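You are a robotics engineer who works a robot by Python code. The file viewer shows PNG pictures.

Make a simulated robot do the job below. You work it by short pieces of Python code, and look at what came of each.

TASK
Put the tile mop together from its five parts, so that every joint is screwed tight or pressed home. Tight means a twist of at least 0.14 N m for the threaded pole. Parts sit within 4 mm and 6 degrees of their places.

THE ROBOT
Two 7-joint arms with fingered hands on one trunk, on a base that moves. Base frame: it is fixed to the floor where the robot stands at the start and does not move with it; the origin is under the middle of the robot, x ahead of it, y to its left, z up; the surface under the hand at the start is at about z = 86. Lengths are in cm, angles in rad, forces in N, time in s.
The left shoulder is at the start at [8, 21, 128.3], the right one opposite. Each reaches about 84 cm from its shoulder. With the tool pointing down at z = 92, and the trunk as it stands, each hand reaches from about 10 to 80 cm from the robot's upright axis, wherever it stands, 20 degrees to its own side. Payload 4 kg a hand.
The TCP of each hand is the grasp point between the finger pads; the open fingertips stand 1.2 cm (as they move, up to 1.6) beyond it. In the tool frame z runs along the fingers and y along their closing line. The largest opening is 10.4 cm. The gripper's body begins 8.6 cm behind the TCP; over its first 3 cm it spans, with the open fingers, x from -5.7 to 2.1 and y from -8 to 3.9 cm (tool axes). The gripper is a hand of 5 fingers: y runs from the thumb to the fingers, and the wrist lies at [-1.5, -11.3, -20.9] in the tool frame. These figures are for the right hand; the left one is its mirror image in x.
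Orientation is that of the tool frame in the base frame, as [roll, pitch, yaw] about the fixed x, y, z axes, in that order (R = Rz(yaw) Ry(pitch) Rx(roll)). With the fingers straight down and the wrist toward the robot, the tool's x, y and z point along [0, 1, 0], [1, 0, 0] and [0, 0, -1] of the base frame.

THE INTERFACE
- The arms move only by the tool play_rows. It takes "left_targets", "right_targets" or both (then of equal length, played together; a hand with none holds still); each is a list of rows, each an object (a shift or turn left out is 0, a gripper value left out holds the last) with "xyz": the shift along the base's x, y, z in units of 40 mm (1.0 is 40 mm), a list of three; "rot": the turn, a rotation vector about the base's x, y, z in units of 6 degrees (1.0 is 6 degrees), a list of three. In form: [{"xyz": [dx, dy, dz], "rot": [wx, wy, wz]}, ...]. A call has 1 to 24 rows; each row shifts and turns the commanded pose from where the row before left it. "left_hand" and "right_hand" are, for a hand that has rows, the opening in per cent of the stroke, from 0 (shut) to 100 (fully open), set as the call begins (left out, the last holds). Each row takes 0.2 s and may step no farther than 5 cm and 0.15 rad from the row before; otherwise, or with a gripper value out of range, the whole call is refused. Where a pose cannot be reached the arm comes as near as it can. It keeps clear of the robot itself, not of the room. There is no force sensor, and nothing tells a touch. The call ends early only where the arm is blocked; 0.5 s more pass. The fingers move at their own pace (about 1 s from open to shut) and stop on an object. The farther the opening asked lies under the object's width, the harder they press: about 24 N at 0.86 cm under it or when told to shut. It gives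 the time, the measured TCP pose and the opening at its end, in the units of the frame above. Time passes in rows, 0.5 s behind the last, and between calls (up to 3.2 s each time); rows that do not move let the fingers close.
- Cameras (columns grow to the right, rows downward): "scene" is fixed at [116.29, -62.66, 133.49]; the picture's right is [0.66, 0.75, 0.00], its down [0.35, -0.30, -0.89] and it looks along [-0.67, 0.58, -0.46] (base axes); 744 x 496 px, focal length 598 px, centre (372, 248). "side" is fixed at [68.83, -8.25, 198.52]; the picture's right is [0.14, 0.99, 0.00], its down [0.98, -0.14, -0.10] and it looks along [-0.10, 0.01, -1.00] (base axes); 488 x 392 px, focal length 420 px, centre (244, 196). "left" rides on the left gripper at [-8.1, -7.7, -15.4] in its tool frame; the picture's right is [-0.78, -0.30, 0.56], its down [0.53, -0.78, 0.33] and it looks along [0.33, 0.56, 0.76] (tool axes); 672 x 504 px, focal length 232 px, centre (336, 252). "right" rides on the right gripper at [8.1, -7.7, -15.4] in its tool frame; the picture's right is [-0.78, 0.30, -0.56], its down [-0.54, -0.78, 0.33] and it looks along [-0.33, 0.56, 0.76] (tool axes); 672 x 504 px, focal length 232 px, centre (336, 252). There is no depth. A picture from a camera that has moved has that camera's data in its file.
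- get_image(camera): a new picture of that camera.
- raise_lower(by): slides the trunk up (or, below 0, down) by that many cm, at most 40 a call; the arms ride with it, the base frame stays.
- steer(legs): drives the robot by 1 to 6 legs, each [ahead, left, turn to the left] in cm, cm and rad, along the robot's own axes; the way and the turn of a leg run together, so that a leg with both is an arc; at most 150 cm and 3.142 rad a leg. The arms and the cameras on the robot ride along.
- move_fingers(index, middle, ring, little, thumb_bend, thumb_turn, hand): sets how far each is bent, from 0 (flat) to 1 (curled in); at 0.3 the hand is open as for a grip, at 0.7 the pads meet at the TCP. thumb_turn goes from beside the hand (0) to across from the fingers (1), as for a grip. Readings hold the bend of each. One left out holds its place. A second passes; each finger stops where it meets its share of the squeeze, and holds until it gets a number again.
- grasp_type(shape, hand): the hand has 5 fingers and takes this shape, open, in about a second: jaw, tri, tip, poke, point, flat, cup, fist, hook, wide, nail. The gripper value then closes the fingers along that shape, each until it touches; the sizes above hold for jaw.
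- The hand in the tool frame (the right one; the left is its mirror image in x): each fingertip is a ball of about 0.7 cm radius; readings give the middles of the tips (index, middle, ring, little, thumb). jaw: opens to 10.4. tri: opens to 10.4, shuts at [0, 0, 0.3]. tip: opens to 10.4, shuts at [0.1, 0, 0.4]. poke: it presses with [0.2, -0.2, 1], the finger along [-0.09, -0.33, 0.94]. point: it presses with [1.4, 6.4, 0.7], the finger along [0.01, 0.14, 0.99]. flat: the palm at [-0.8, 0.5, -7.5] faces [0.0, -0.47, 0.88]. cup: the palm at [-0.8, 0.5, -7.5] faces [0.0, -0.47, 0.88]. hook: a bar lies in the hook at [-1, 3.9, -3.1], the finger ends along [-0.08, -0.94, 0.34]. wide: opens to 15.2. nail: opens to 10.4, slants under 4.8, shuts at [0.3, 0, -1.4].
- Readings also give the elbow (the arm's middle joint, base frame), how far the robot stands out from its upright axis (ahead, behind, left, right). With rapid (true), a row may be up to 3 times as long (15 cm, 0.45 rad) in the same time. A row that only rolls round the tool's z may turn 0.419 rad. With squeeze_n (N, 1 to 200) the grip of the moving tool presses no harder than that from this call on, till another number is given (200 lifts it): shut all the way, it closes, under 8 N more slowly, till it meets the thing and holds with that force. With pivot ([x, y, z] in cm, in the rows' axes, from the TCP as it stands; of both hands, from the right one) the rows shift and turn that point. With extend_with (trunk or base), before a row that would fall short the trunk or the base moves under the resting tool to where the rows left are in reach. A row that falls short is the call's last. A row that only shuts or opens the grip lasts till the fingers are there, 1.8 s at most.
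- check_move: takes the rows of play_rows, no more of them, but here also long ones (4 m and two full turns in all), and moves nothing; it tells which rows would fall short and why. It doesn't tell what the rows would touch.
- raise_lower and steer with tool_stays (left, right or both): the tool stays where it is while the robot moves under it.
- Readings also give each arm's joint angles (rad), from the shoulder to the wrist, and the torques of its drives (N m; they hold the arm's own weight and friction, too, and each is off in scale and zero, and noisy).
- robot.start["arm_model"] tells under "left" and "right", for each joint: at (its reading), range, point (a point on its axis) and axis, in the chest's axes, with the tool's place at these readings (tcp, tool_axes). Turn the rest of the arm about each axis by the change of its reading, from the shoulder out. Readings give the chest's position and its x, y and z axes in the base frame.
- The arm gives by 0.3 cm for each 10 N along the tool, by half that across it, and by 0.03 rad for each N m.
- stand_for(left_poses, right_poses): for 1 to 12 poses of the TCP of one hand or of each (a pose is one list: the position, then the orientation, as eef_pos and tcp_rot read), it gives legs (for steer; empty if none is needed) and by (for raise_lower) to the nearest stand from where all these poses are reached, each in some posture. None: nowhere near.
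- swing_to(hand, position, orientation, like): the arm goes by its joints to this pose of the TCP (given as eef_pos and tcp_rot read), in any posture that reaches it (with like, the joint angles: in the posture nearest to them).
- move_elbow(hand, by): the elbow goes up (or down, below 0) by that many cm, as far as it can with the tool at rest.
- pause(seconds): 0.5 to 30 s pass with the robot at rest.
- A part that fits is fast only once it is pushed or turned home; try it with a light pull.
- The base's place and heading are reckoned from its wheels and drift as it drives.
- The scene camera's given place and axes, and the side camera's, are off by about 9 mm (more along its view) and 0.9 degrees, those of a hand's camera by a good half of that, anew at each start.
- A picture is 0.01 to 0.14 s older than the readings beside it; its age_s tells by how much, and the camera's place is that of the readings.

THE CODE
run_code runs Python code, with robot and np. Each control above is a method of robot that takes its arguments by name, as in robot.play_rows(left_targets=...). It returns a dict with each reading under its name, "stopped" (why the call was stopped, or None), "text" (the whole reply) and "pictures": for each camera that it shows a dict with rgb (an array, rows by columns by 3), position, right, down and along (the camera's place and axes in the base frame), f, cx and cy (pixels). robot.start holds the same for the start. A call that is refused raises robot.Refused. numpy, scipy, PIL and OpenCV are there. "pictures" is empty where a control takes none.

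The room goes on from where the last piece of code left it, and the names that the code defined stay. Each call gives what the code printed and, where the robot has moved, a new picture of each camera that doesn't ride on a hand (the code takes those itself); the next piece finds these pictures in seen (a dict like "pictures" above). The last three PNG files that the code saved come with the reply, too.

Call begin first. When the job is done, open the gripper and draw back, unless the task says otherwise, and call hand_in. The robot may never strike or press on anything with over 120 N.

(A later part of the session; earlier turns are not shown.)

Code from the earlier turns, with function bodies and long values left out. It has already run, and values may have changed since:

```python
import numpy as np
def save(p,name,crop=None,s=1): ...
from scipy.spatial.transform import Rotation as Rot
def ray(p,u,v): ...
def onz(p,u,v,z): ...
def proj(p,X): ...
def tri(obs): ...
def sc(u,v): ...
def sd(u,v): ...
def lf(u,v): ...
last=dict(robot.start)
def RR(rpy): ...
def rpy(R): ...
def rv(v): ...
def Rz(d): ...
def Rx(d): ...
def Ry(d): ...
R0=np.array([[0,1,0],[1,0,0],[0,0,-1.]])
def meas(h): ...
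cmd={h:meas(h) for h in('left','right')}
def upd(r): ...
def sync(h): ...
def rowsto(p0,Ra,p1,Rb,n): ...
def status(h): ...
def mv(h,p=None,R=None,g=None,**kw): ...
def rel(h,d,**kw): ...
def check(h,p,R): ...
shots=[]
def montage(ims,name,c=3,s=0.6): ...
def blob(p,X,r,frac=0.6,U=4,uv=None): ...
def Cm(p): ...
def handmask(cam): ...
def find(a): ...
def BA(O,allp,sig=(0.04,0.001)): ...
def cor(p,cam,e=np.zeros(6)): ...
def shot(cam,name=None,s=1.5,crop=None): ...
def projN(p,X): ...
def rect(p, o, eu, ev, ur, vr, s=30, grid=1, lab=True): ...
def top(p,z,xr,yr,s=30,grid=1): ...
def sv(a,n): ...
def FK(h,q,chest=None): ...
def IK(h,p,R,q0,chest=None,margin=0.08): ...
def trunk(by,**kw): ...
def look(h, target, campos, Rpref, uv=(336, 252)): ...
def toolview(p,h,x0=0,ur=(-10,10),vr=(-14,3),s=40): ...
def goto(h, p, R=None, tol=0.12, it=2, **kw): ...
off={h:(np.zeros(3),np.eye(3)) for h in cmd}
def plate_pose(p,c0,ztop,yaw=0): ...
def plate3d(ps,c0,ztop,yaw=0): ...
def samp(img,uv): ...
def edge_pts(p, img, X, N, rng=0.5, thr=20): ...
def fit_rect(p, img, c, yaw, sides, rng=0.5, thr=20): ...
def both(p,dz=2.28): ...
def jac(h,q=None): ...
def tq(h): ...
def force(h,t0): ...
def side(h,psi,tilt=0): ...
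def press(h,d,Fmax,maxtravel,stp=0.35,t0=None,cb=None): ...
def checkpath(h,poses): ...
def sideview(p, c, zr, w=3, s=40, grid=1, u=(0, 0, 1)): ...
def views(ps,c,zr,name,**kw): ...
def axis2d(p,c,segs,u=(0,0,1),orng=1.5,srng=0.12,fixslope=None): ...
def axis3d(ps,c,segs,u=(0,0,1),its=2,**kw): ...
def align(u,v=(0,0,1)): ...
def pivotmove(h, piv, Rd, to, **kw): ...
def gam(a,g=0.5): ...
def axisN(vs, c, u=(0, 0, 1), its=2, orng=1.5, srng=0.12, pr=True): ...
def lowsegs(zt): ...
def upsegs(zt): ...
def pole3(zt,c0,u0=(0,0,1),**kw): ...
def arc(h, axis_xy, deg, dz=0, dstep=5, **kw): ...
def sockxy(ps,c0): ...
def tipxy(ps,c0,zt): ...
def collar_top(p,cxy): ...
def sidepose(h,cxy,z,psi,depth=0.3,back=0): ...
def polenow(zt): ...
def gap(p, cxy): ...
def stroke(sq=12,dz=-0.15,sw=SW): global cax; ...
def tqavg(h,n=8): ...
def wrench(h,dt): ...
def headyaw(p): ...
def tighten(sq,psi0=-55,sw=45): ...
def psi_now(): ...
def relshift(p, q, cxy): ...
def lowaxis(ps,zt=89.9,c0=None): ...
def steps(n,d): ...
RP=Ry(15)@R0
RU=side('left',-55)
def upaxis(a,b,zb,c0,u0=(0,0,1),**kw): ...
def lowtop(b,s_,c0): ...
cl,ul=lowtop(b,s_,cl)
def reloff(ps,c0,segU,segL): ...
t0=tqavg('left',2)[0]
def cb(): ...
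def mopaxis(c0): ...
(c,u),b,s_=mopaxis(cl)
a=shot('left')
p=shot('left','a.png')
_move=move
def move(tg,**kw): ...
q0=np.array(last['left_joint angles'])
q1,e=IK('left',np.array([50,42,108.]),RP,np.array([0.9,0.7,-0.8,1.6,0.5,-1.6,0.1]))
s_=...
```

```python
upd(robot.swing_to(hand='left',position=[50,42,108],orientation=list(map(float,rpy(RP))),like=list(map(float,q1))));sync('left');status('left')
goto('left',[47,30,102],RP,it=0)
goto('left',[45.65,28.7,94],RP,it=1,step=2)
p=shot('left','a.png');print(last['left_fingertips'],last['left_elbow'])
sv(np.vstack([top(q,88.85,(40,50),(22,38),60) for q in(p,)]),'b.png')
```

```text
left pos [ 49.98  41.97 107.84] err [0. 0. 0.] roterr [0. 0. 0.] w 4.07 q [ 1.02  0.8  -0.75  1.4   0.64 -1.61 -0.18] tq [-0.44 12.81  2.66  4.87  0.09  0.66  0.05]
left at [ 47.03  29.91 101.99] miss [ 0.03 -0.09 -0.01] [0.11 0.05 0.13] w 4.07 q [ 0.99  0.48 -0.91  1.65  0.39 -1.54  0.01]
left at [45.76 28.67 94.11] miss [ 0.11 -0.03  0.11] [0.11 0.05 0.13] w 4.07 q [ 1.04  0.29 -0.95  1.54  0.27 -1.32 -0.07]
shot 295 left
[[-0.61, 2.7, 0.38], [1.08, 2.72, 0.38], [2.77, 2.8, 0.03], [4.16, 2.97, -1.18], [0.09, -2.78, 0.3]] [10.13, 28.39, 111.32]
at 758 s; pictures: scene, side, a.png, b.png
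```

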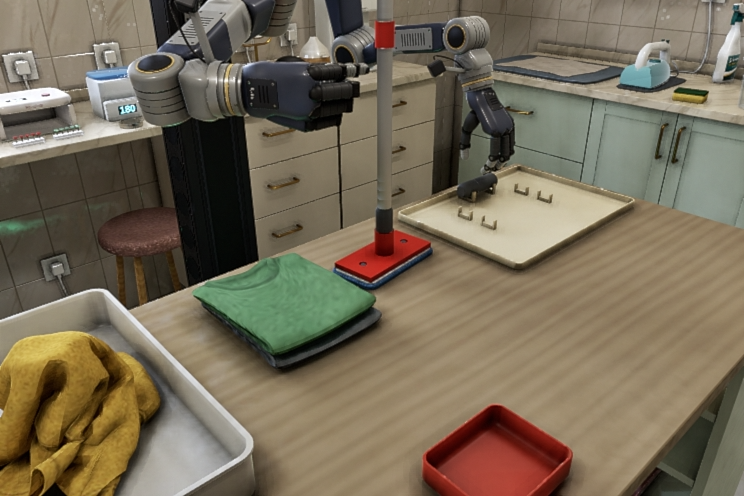

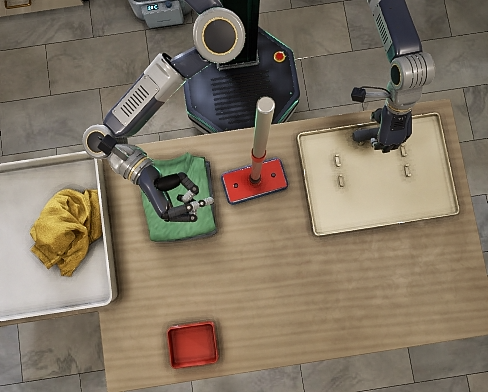

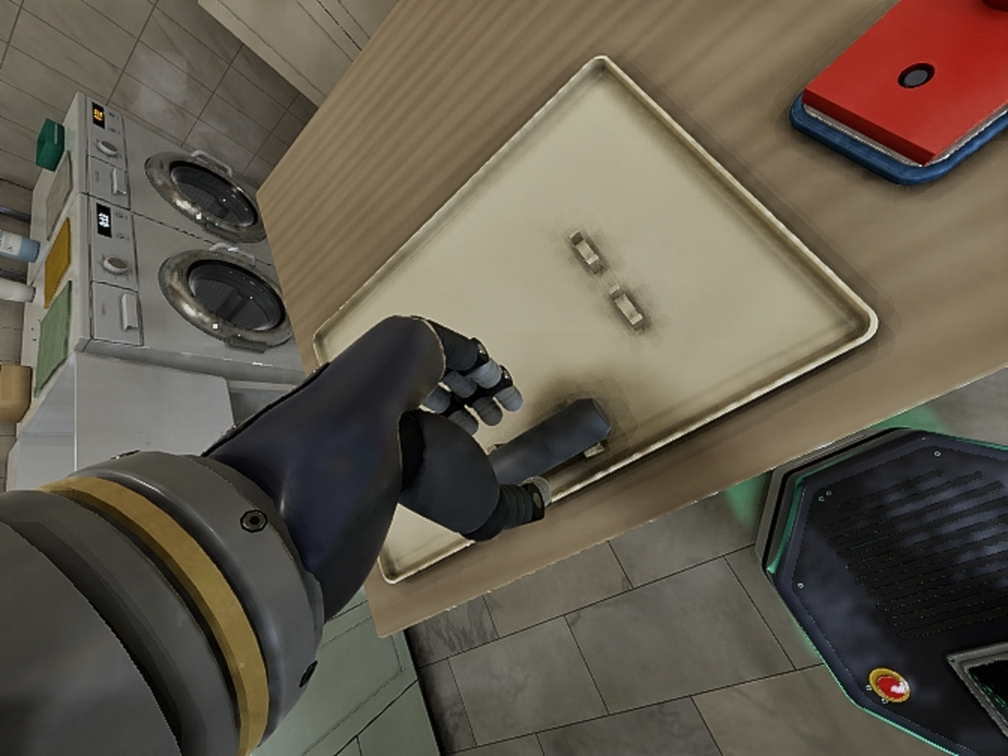

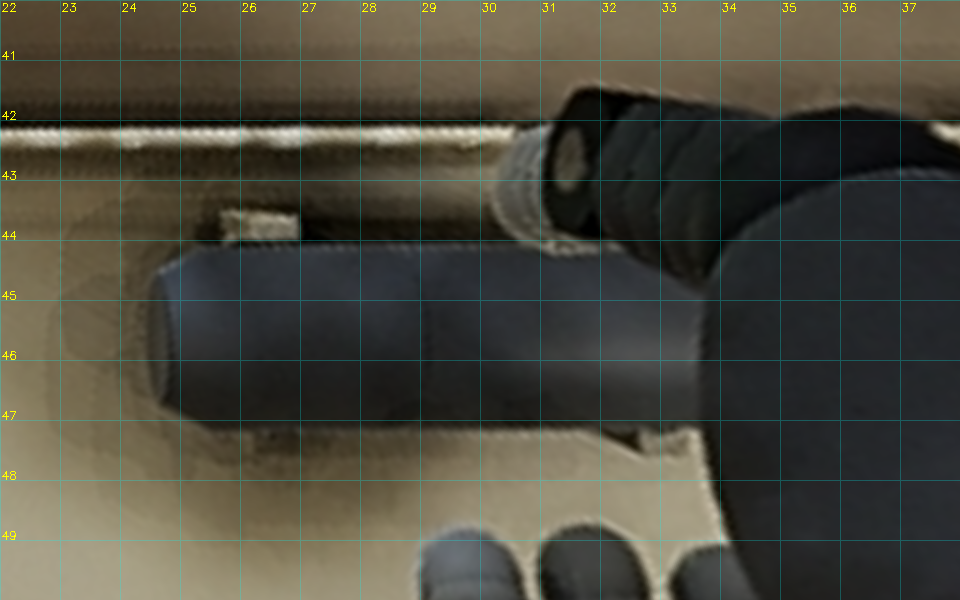

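```python
goto('left',[45.65,28.7,91],RP,it=0,step=0.8)
goto('left',[45.65,28.7,89.0],RP,it=0,step=0.5)
ims=[shot('left')['rgb'][200:400,272:492]]
mv('left',g=0,squeeze_n=6,quiet=True);print(last['left_fingertips'])
mv('left',g=0,squeeze_n=18,quiet=True);upd(robot.pause(seconds=0.5));print(last['left_fingertips'],last['left_grip_width'])
ims.append(shot('left')['rgb'][200:400,272:492])
if last['left_grip_width']>1.8:
    rel('left',[0,0,4],step=0.8);print(last['left_fingertips'])
    ims.append(shot('left')['rgb'][200:400,272:492]);upd(robot.pause(seconds=2));ims.append(shot('left')['rgb'][200:400,272:492]);print(last['left_fingertips'])
montage(ims,'a.png',2,2.5)
```

```text
left at [45.73 28.85 90.97] miss [ 0.08  0.15 -0.03] [0.11 0.05 0.13] w 4.07 q [ 1.03  0.27 -0.95  1.45  0.25 -1.23 -0.1 ]
left at [45.7  28.76 89.17] miss [0.05 0.06 0.17] [0.11 0.05 0.13] w 4.07 q [ 1.03  0.26 -0.95  1.4   0.25 -1.17 -0.11]
shot 296 left
[[-0.54, 1.93, 0.47], [1.08, 1.96, 0.39], [2.74, 1.81, -0.02], [4.3, 1.68, -1.2], [-0.05, -2.4, 0.23]]
[[-0.58, 1.91, 0.33], [1.09, 1.91, 0.37], [2.81, 1.82, 0.1], [4.33, 1.55, -1.24], [0.07, -2.14, 0.3]] 2.43
shot 297 left
left pos [45.81 28.74 93.05] err [0.06 0.   0.15] roterr [ 0.21 -0.03  0.23] w 2.42 q [ 1.05  0.29 -0.96  1.51  0.26 -1.29 -0.08] tq [-0.32  7.13  1.59  6.13  0.12  0.53  0.04]
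[[-0.58, 1.89, 0.42], [1.09, 1.91, 0.37], [2.81, 1.82, 0.1], [4.33, 1.55, -1.24], [-0.11, -2.03, 0.29]]
shot 298 left
shot 299 left
[[-0.58, 1.89, 0.42], [1.09, 1.91, 0.37], [2.81, 1.82, 0.1], [4.33, 1.55, -1.24], [-0.11, -2.03, 0.29]]
at 766 s; pictures: scene, side, a.png
```

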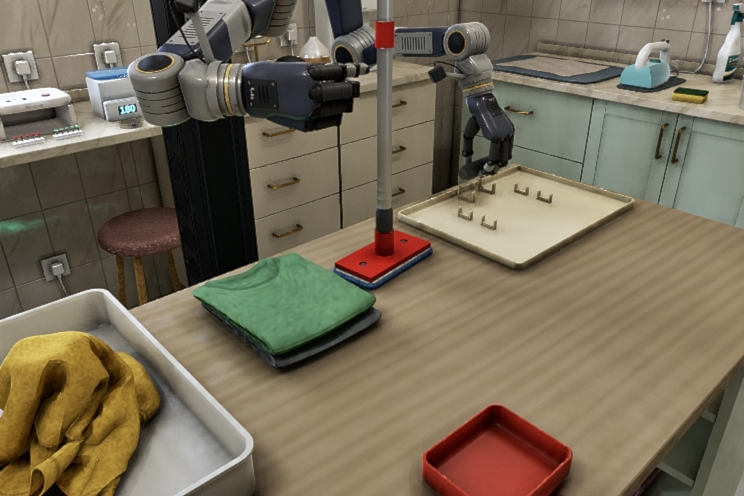

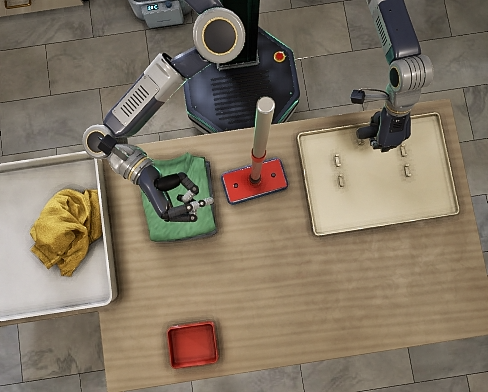

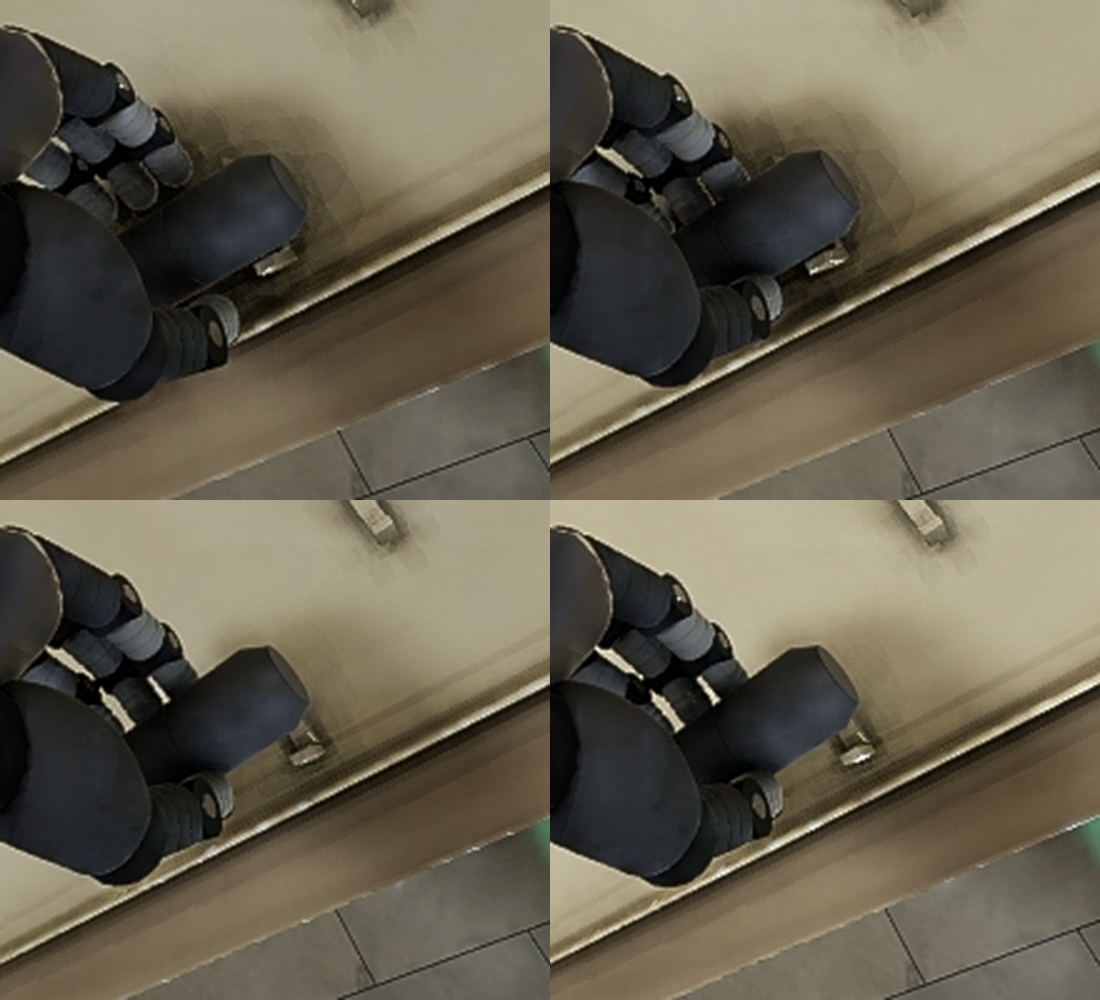

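```python
RG=side('left',-75)
print(checkpath('left',[([52,32,115],R0),([56,26,135],RG),([54,20,161],RG),([53.1,-3.5,160],RG),([53.1,-3.5,149],RG)])[:200])
print(checkpath('right',[([60,-17,130],side('right',80)),([60,-15,145],side('right',80))])[:200])
goto('left',[52,32,115],R0,it=0,step=2.5)
goto('left',[56,26,135],RG,it=0,astep=0.08)
goto('left',[54,20,161],RG,it=0);print(last['left_elbow'])
goto('right',[60,-17,130],side('right',80),it=0);goto('right',[60,-15,145],side('right',80),it=0);print(last['right_elbow'])
goto('left',[53.1,-3.5,159.5],RG,it=0,step=2);print(last['left_elbow'],last['left_fingertips'])
a=shot('left','a.png');b=shot('right','c.png');t_=shot('side')
views([a,b,t_],[53.1,-3.5,150],(140,166),'b.png',w=4,s=40)
```

```text
every row is in reach
left fingertips at the last pose, as now bent (base frame): [[55.1, -3.3, 149.7], [55.0, -3.3, 148.0], [54.8, -3.0, 146.3], [54.3, -1.9, 144.8], [51.3, -4.3, 149.2]]
every row is in reach
right fingertips at the last pose, as now bent (base frame): [[59.4, -15.0, 145.6], [58.1, -19.8, 144.5], [57.7, -20.6, 142.9], [57.5, -21.2, 141.7], [58.3, -19.2, 146.0]]
left at [ 52.26  31.97 115.08] miss [ 0.26 -0.03  0.08] [ 0.34 -0.09  0.24] w 2.36 q [ 0.94  0.71 -0.77  1.77  0.54 -1.58  0.07]
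left at [ 56.13  26.2  135.1 ] miss [0.13 0.2  0.1 ] [0.07 0.56 0.33] w 2.38 q [ 0.74  0.61 -0.16  1.6   1.45 -1.27  0.67]
left at [ 54.2   19.9  161.19] miss [ 0.2  -0.1   0.19] [-0.04  0.27  0.29] w 2.38 q [ 0.65  1.31 -0.18  1.61  1.31 -1.34  1.4 ]
[30.27, 38.57, 130.48]
right at [ 60.12 -16.89 130.14] miss [0.12 0.11 0.14] [ 0.2  -0.33  0.02] w 0.01 q [-0.41  1.22  1.62  1.49  0.34 -1.85 -0.07]
right at [ 60.22 -14.85 145.09] miss [0.22 0.15 0.09] [ 0.2  -0.33  0.02] w 0.01 q [-0.45  1.49  1.38  1.59  0.14 -1.87  0.2 ]
[33.68, -6.39, 137.66]
left at [ 53.39  -3.46 159.52] miss [0.29 0.04 0.02] [-0.07  0.21  0.34] w 2.41 q [ 0.23  1.36 -0.53  1.78  0.7  -1.2   1.94]
[36.24, 28.77, 132.26] [[-0.57, 1.89, 0.29], [1.02, 1.99, 0.34], [2.87, 1.69, 0.03], [4.33, 1.55, -1.24], [-0.08, -1.92, 0.29]]
shot 300 left
shot 301 right
shot 302 side
right axes [array([-0.76, -0.65,  0.  ]), array([ 0.99, -0.14,  0.  ]), array([ 0.29,  0.96, -0.  ])]
at 783 s; pictures: scene, side, a.png, c.png, b.png
```

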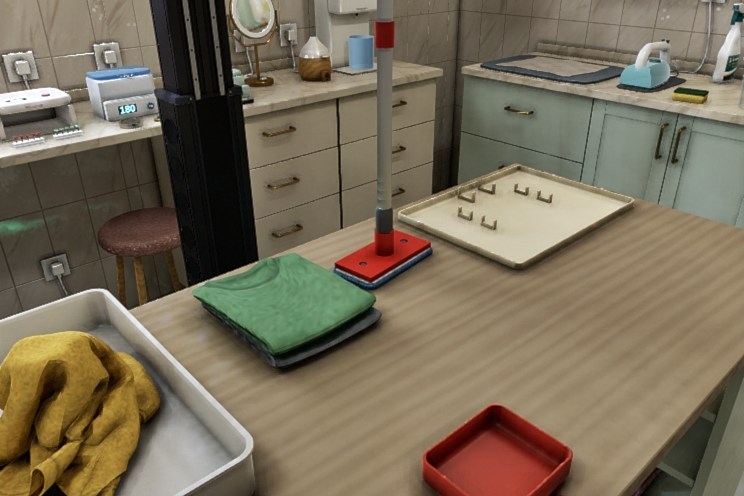

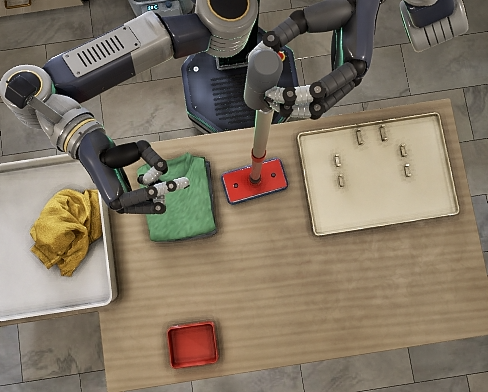

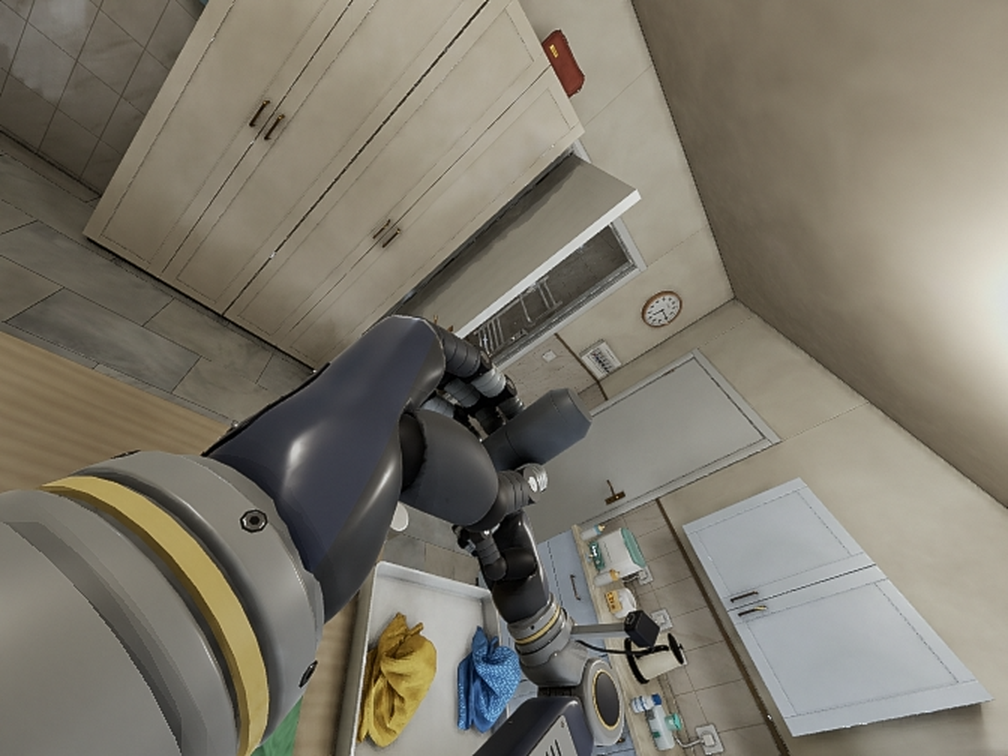

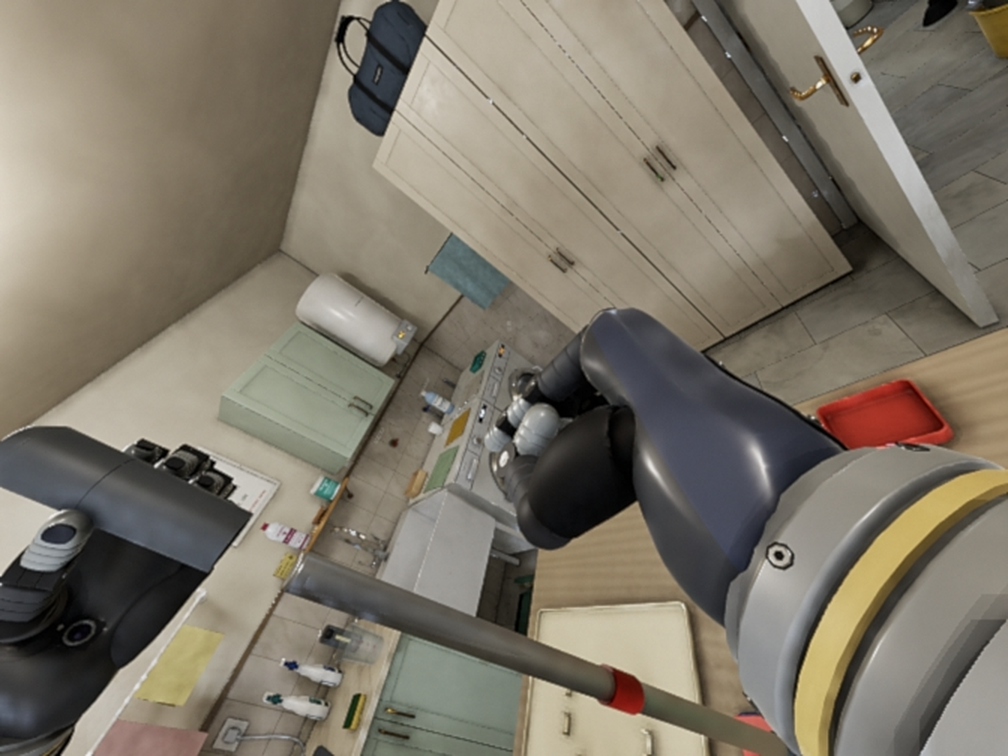

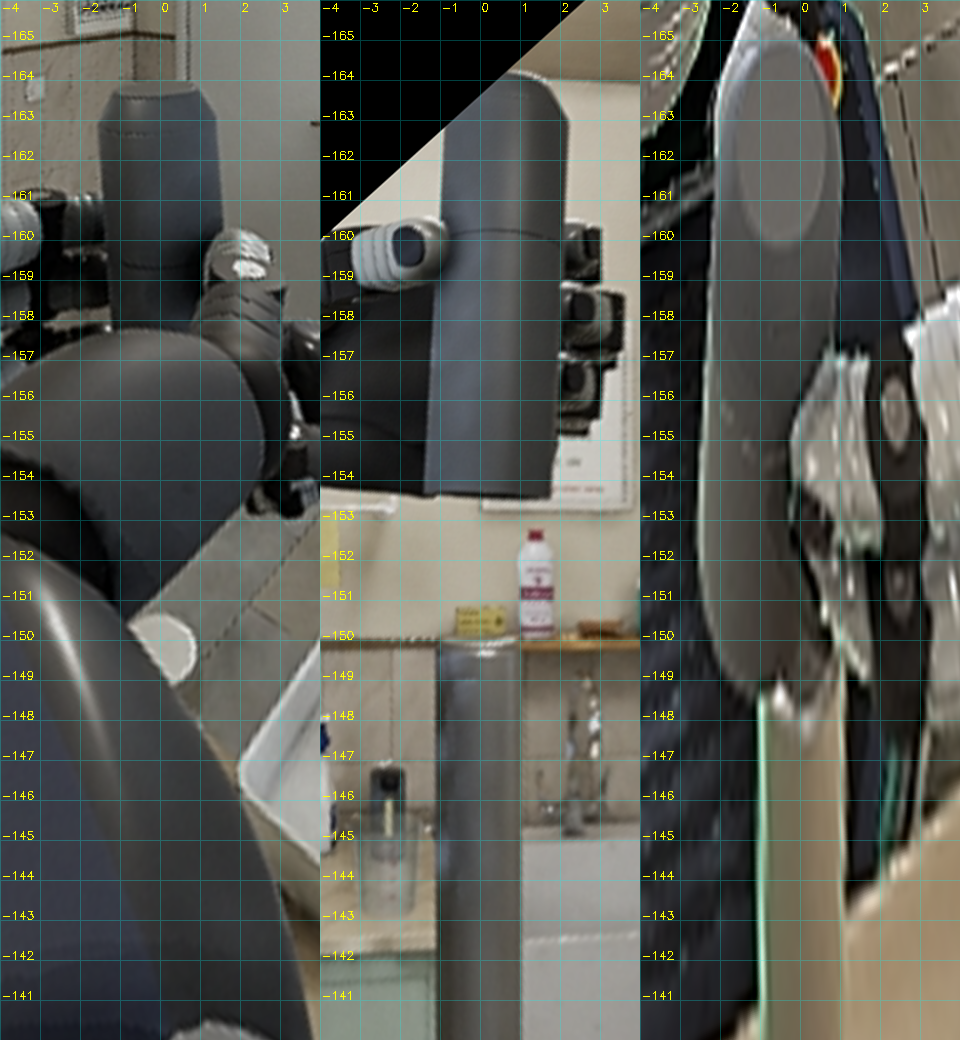

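```python
def gripaxis(a,b,t_,zb,c0,u0=(0,0,1),**kw):
    return axisN([(a,[(zb+6.7,zb+9.1,1.52)],0.5),(b,[(zb+.2,zb+8.7,1.53)],1),(t_,[(zb-1.5,zb+8.5,1.53)],1)],[c0[0],c0[1],zb],u0,**kw)
def poletop(b,t_,c0):
    s_=shot('scene')
    return axisN([(b,[(127,149.3,1.1)],1),(t_,[(125,145,1.1)],1),(s_,[(96.5,119.6,1.1),(120.3,123,1.33)],.5)],[c0[0],c0[1],150],orng=.6,srng=.02)
cg,ug=gripaxis(a,b,t_,153.65,[53.2,-4.3],(0.05,0.02,1),orng=.8,srng=.06);cp,up_=poletop(b,t_,[53.1,-3.5])
pivotmove('left',cg,align(ug),np.r_[cp[:2],151.0],step=1)
a=shot('left');b=shot('right');t_=shot('side')
cg,ug=gripaxis(a,b,t_,151,cp,orng=.6,srng=.04);cp,up_=poletop(b,t_,cp);print('move by',cp[:2]-cg[:2])
views([a,b,t_],cp,(140,166),'b.png',w=4,s=40)
```

```text
axis [ 53.14  -4.53 153.65] tilt deg [3.47 1.86] resid [0.04 0.06 0.   0.02 0.   0.04]
shot 303 scene
axis [ 53.08  -3.49 150.  ] tilt deg [-0.04 -0.14] resid [-0.02  0.01 -0.03  0.02  0.03  0.  ]
left pos [ 52.9   -2.61 156.97] err [ 0.12 -0.    0.18] roterr [0.03 0.4  0.46] w 2.41 q [ 0.29  1.26 -0.57  1.87  0.69 -1.14  1.88] tq [-0.27 12.6   3.67  0.65 -0.38  1.23 -0.04]
shot 304 left
shot 305 right
shot 306 side
axis [ 53.03  -3.34 151.  ] tilt deg [0.35 0.69] resid [0.04 0.06 0.   0.02 0.   0.04]
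shot 307 scene
axis [ 53.08  -3.48 150.  ] tilt deg [-0.08 -0.09] resid [-0.02  0.01 -0.03  0.02  0.03  0.  ]
move by [ 0.05 -0.14]
right axes [array([-0.75, -0.66,  0.  ]), array([ 0.99, -0.14,  0.  ]), array([ 0.3 ,  0.96, -0.  ])]
at 784 s; pictures: scene, side, b.png
```

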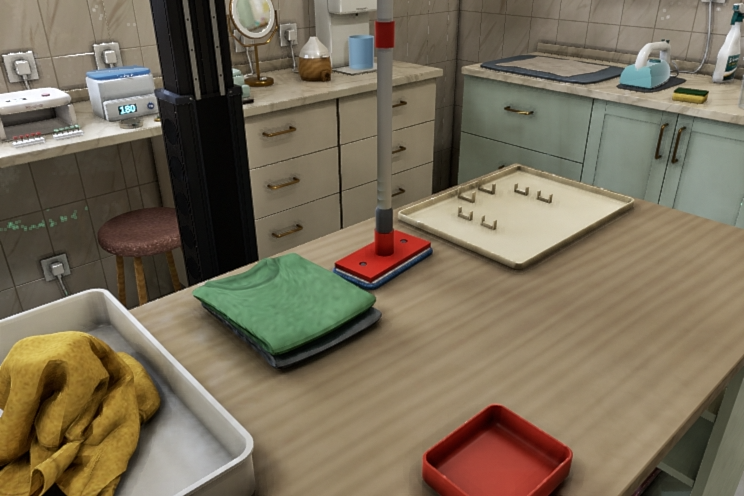

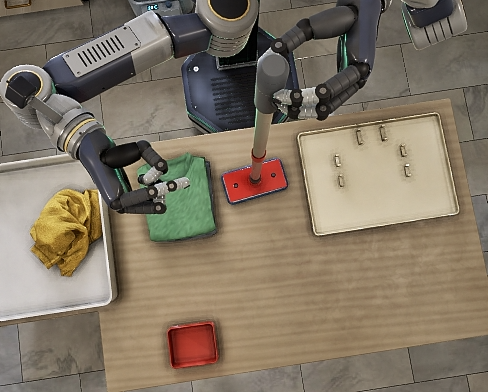

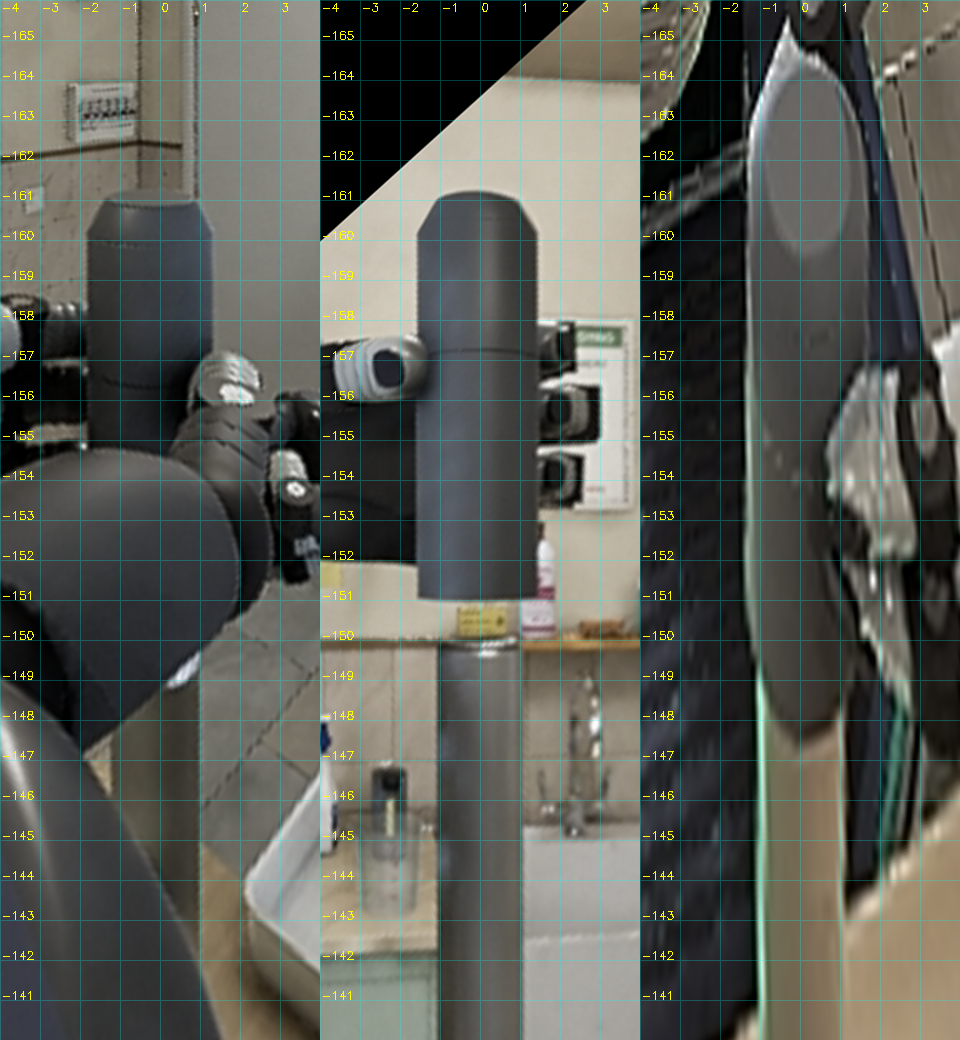

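```python
pivotmove('left',cg,rv(0.6*Rot.from_matrix(align(ug)).as_rotvec()),np.r_[cp[:2],150.5],step=0.5)
a=shot('left');b=shot('right');t_=shot('side')
cg,ug=gripaxis(a,b,t_,150.5,cp,orng=.5,srng=.03);d=cp[:2]-cg[:2];print('move by',d)
if np.linalg.norm(d)>0.1: rel('left',np.r_[d*0.8,0])
ims=[]
def cb(): ims.append(sideview(shot('right'),cp,(140,162),w=2.5,s=22,grid=1)[0])
cb();t0=tqavg('left',2)[0]
if np.linalg.norm(d)<0.3: tr=press('left',[0,0,-1],6,7.0,0.5,t0=t0,cb=cb)
montage(ims,'a.png',15,1)
```

```text
left pos [ 52.97  -2.7  156.57] err [0.16 0.09 0.28] roterr [0.15 0.4  0.47] w 2.41 q [ 0.29  1.25 -0.58  1.87  0.68 -1.13  1.88] tq [-0.15 12.22  3.61  1.31 -0.45  1.26 -0.03]
shot 308 left
shot 309 right
shot 310 side
axis [ 53.04  -3.5  150.5 ] tilt deg [-0.08 -0.12] resid [0.02 0.02 0.   0.01 0.   0.01]
move by [0.04 0.02]
shot 311 right
  0.50 [ 52.97  -2.84 156.  ] F [-0.62  0.45 -0.13] 2.41
shot 312 right
  1.00 [ 52.91  -2.75 155.47] F [-0.06  0.04  0.06] 2.41
shot 313 right
  1.50 [ 52.93  -2.7  155.06] F [-0.72  0.78 -0.21] 2.41
shot 314 right
  2.00 [ 52.9   -2.76 154.41] F [-0.12 -0.6   0.  ] 2.41
shot 315 right
  2.50 [ 53.03  -2.82 154.02] F [-0.97  0.72 -0.37] 2.41
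shot 316 right
  3.00 [ 52.9   -2.59 153.41] F [-1.58  1.02 -0.35] 2.41
shot 317 right
  3.50 [ 52.95  -2.73 152.98] F [-1.66  0.78 -0.22] 2.39
shot 318 right
  4.00 [ 52.88  -2.71 152.46] F [-2.51  1.37 -0.46] 2.39
shot 319 right
  4.50 [ 52.92  -2.89 151.91] F [-2.15  1.3  -0.86] 2.39
shot 320 right
  5.00 [ 52.9   -2.79 151.36] F [-2.11  0.68 -0.51] 2.39
shot 321 right
  5.50 [ 52.89  -2.86 150.94] F [-2.66  1.47 -0.64] 2.39
shot 322 right
  6.00 [ 52.84  -2.83 150.45] F [-2.69  1.53 -0.52] 2.39
shot 323 right
  6.50 [ 52.89  -2.91 149.95] F [-2.64  0.8  -1.89] 2.39
shot 324 right
  7.00 [ 52.84  -2.59 149.89] F [ -2.67   0.41 -10.15] 2.39
shot 325 right
at 799 s; pictures: scene, side, a.png
```

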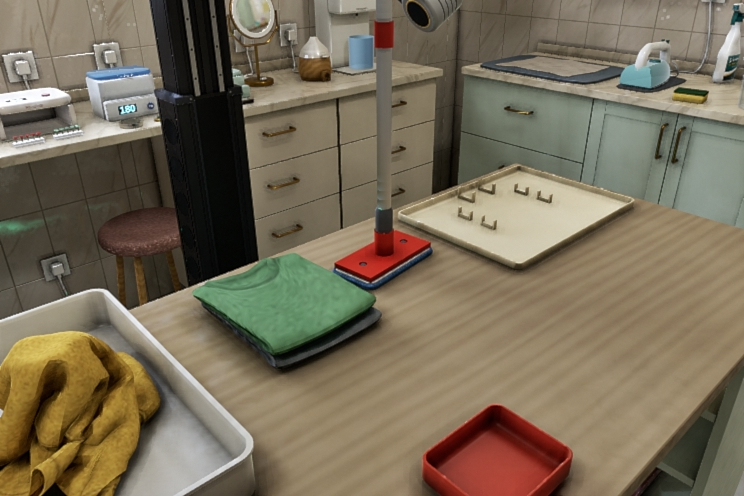

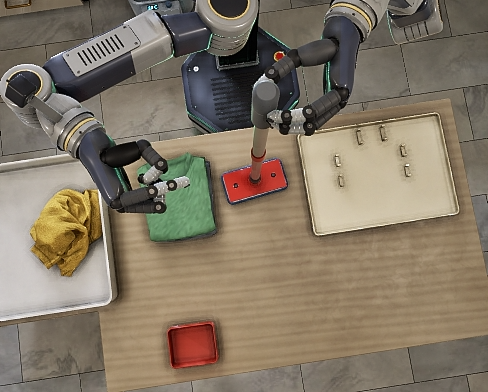

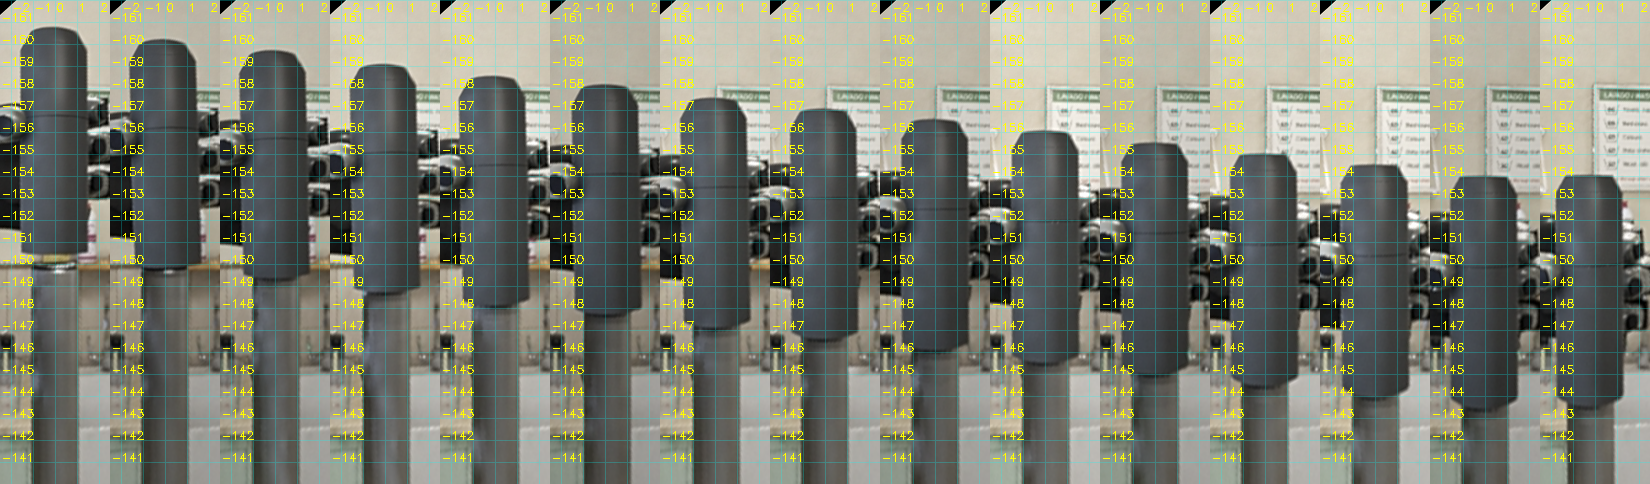

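```python
ims=[]
def cb():
    p=shot('right');ims.append(np.vstack([sideview(p,cp,(141,156),w=3.33,s=30,grid=1)[0][:,:198],sideview(shot('scene'),cp,(83,96),w=8.33,s=12,grid=0)[0][:,:198]]))
tr=press('left',[0,0,-1],22,1.5,0.3,t0=t0,cb=cb);status('left');print(last['left_fingertips'])
Fz=-force('left',t0)[2]
up=meas('left')[0][2]-0.3-cmd['left'][0][2]
rel('left',[0,0,up],step=0.3);print(force('left',t0));cb()
for i in range(2):
    rel('left',[0,0,0.45],step=0.15);print(force('left',t0));cb()
montage(ims,'a.png',8,1)
```

```text
0.30 [ 52.64  -2.73 149.81] F [ -3.31   0.88 -15.17] 2.39
shot 326 right
shot 327 scene
  0.60 [ 52.63  -2.78 149.65] F [ -4.92   2.09 -18.77] 2.39
shot 328 right
shot 329 scene
  0.90 [ 52.73  -2.67 149.02] F [ -3.32   0.33 -13.42] 2.37
shot 330 right
shot 331 scene
  1.20 [ 52.71  -2.68 149.  ] F [ -5.34   1.66 -16.12] 2.36
shot 332 right
shot 333 scene
  1.50 [ 52.71  -2.54 148.71] F [ -3.99   0.8  -17.52] 2.35
shot 334 right
shot 335 scene
left pos [ 52.71  -2.54 148.71] err [-0.1   0.25  0.92] roterr [-0.74 -0.62  0.54] w 2.35 q [ 0.34  0.95 -0.68  1.98  0.56 -0.96  1.79] tq [-0.46  4.78 -2.71 -1.04  0.53 -2.27 -0.62]
[[-0.58, 2.06, 0.37], [0.98, 1.83, 0.4], [2.73, 1.73, 0.04], [4.33, 1.55, -1.24], [-0.52, -1.78, 0.25]]
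left pos [ 52.86  -2.61 148.94] err [0.05 0.18 0.53] roterr [-0.26 -0.05  0.51] w 2.35 q [ 0.34  0.97 -0.68  1.98  0.56 -0.98  1.8 ] tq [-0.62  8.55  0.44  1.    0.06 -0.36 -0.29]
[-3.5   0.99 -8.37]
shot 336 right
shot 337 scene
left pos [ 52.87  -2.7  149.02] err [0.06 0.09 0.16] roterr [-0.02  0.36  0.46] w 2.35 q [ 0.33  0.98 -0.67  1.98  0.56 -1.    1.81] tq [-0.57  9.78  2.13  2.11 -0.22  0.6  -0.18]
[-3.82  1.76 -4.08]
shot 338 right
shot 339 scene
left pos [ 52.9   -2.86 149.33] err [ 0.09 -0.07  0.02] roterr [-0.01  0.58  0.47] w 2.23 q [ 0.34  1.   -0.68  1.97  0.57 -1.01  1.83] tq [ 0.2  12.07  4.12  2.81 -0.46  1.98  0.02]
[-3.35  2.17  2.02]
shot 340 right
shot 341 scene
at 806 s; pictures: scene, side, a.png
```

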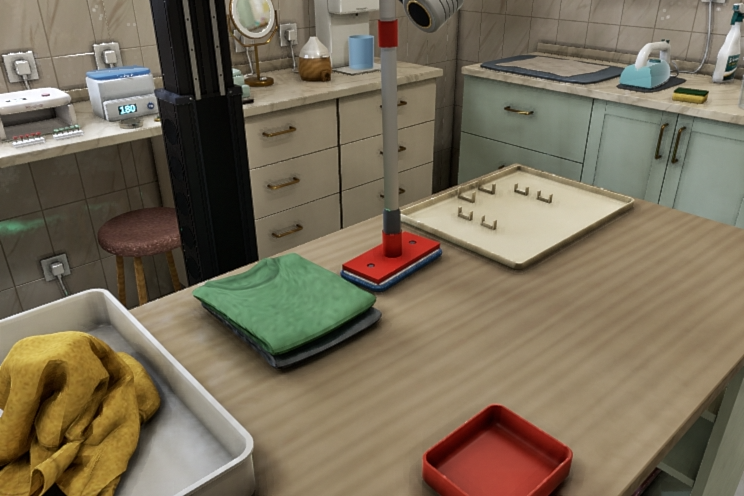

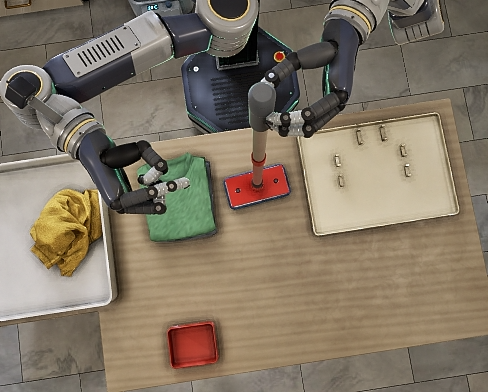

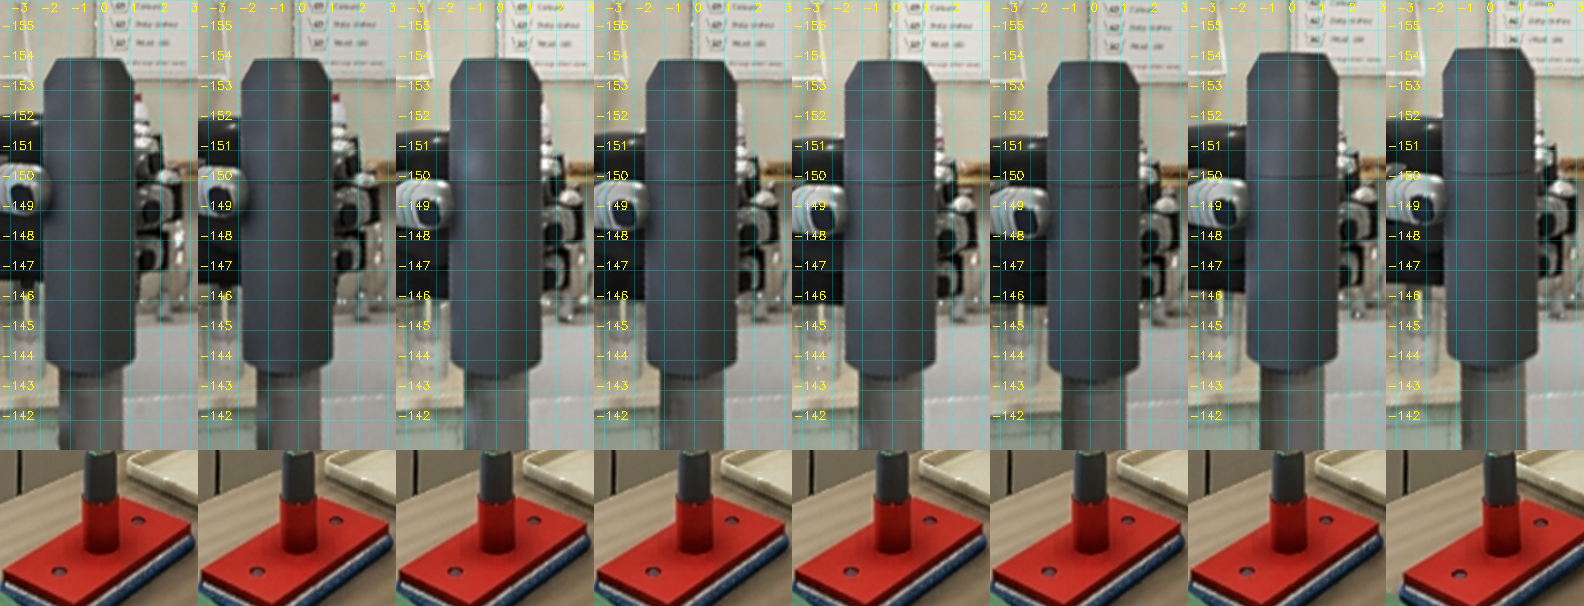

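```python
ims=[]
rel('left',[0,0,0.7],step=0.15);print(force('left',t0));cb();upd(robot.pause(seconds=1.5))
def mopaxis2(c0,dz=0,**kw):
    b=shot('right');s_=shot('scene');t_=shot('side')
    return axisN([(b,[(112+dz,119.6+dz,1.1),(120.3+dz,123+dz,1.33),(124+dz,143+dz,1.1)],1),(s_,[(92.3+dz,95.3+dz,1.37),(96.5+dz,119.6+dz,1.1),(120.3+dz,123+dz,1.33)],1),(t_,[(105+dz,115+dz,1.1),(126+dz,138+dz,1.1)],.7)],[c0[0],c0[1],149],**kw)
c,u=mopaxis2([53.1,-3.3],0.8,u=(-0.015,-0.012,1),orng=1.0,srng=.03)
pivotmove('left',c,align(u),c,astep=0.005);upd(robot.pause(seconds=1.5));cb()
c,u=mopaxis2(c,0.8,orng=1.0,srng=.03)
montage(ims,'a.png',8,1)
```

```text
left pos [ 52.86  -2.85 150.05] err [ 0.05 -0.06  0.04] roterr [-0.06  0.4   0.46] w 2.18 q [ 0.34  1.03 -0.67  1.97  0.58 -1.02  1.84] tq [ 0.12 12.17  4.32  2.69 -0.57  1.96  0.01]
[-2.77  2.04  2.16]
shot 342 right
shot 343 scene
shot 344 right
shot 345 scene
shot 346 side
axis [ 53.23  -4.03 149.  ] tilt deg [-0.86 -1.11] resid [-0.01  0.    0.01  0.02 -0.03 -0.01]
left pos [ 52.96  -2.8  150.1 ] err [ 0.14 -0.03  0.11] roterr [0.43 0.37 0.39] w 2.19 q [ 0.33  1.03 -0.67  1.97  0.58 -1.03  1.85] tq [-0.41 11.97  3.98  3.09 -0.6   1.92  0.11]
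shot 347 right
shot 348 scene
shot 349 right
shot 350 scene
shot 351 side
axis [ 53.23  -3.97 149.  ] tilt deg [ 0.63 -0.59] resid [-0.01 -0.01  0.    0.03 -0.02 -0.02]
at 815 s; pictures: scene, side, a.png
```

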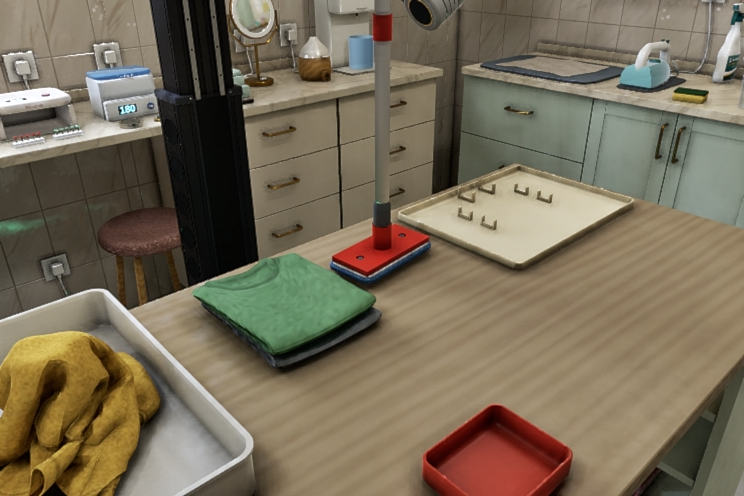

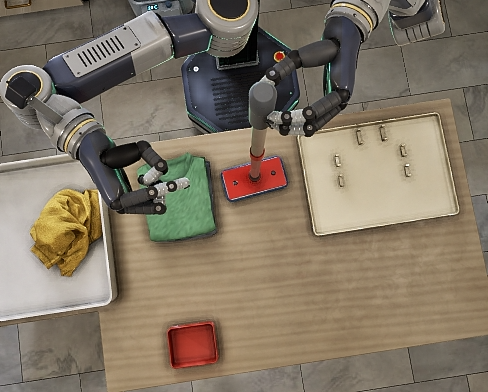

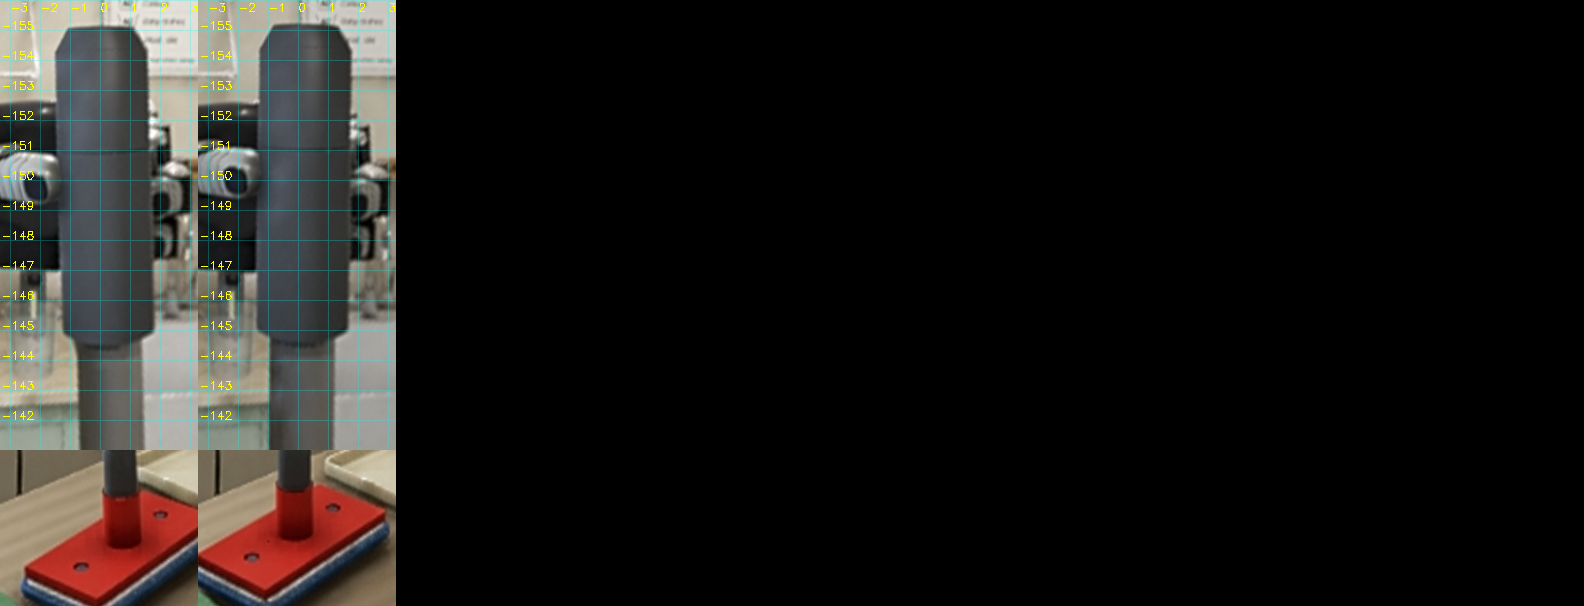

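```python
rel('left',[0,0,-1.15],step=0.25);print(force('left',t0))
c,u=mopaxis2(c,0,u=u,orng=1.0,srng=.03)
d=-u[:2]*62;print('shift top by',d)
if np.linalg.norm(d)<1.6:
    rel('left',np.r_[d,0],step=0.2)
    mv('left',g=0,squeeze_n=4,quiet=True)
    mv('left',g=38,quiet=True);upd(robot.pause(seconds=2));status('left')
    c,u=mopaxis2(c+np.r_[d,0],0,orng=1.0,srng=.03);mp,mR=meas('left');print('pole in tool',mR.T@(c-mp))
shot('left','a.png',4,(240,180,480,400));
```

```text
left pos [ 52.88  -2.82 149.21] err [ 0.06 -0.05  0.37] roterr [0.23 0.   0.39] w 2.3 q [ 0.34  0.99 -0.68  1.97  0.56 -1.    1.83] tq [ 0.16  9.34  1.85  1.3  -0.13  0.36 -0.18]
[-3.27  2.08 -5.18]
shot 352 right
shot 353 scene
shot 354 side
axis [ 53.21  -4.11 149.  ] tilt deg [-2.28  0.46] resid [-0.04 -0.    0.02  0.06 -0.07 -0.03]
shift top by [ 2.47 -0.5 ]
shot 355 left
at 816 s; pictures: scene, side, a.png
```

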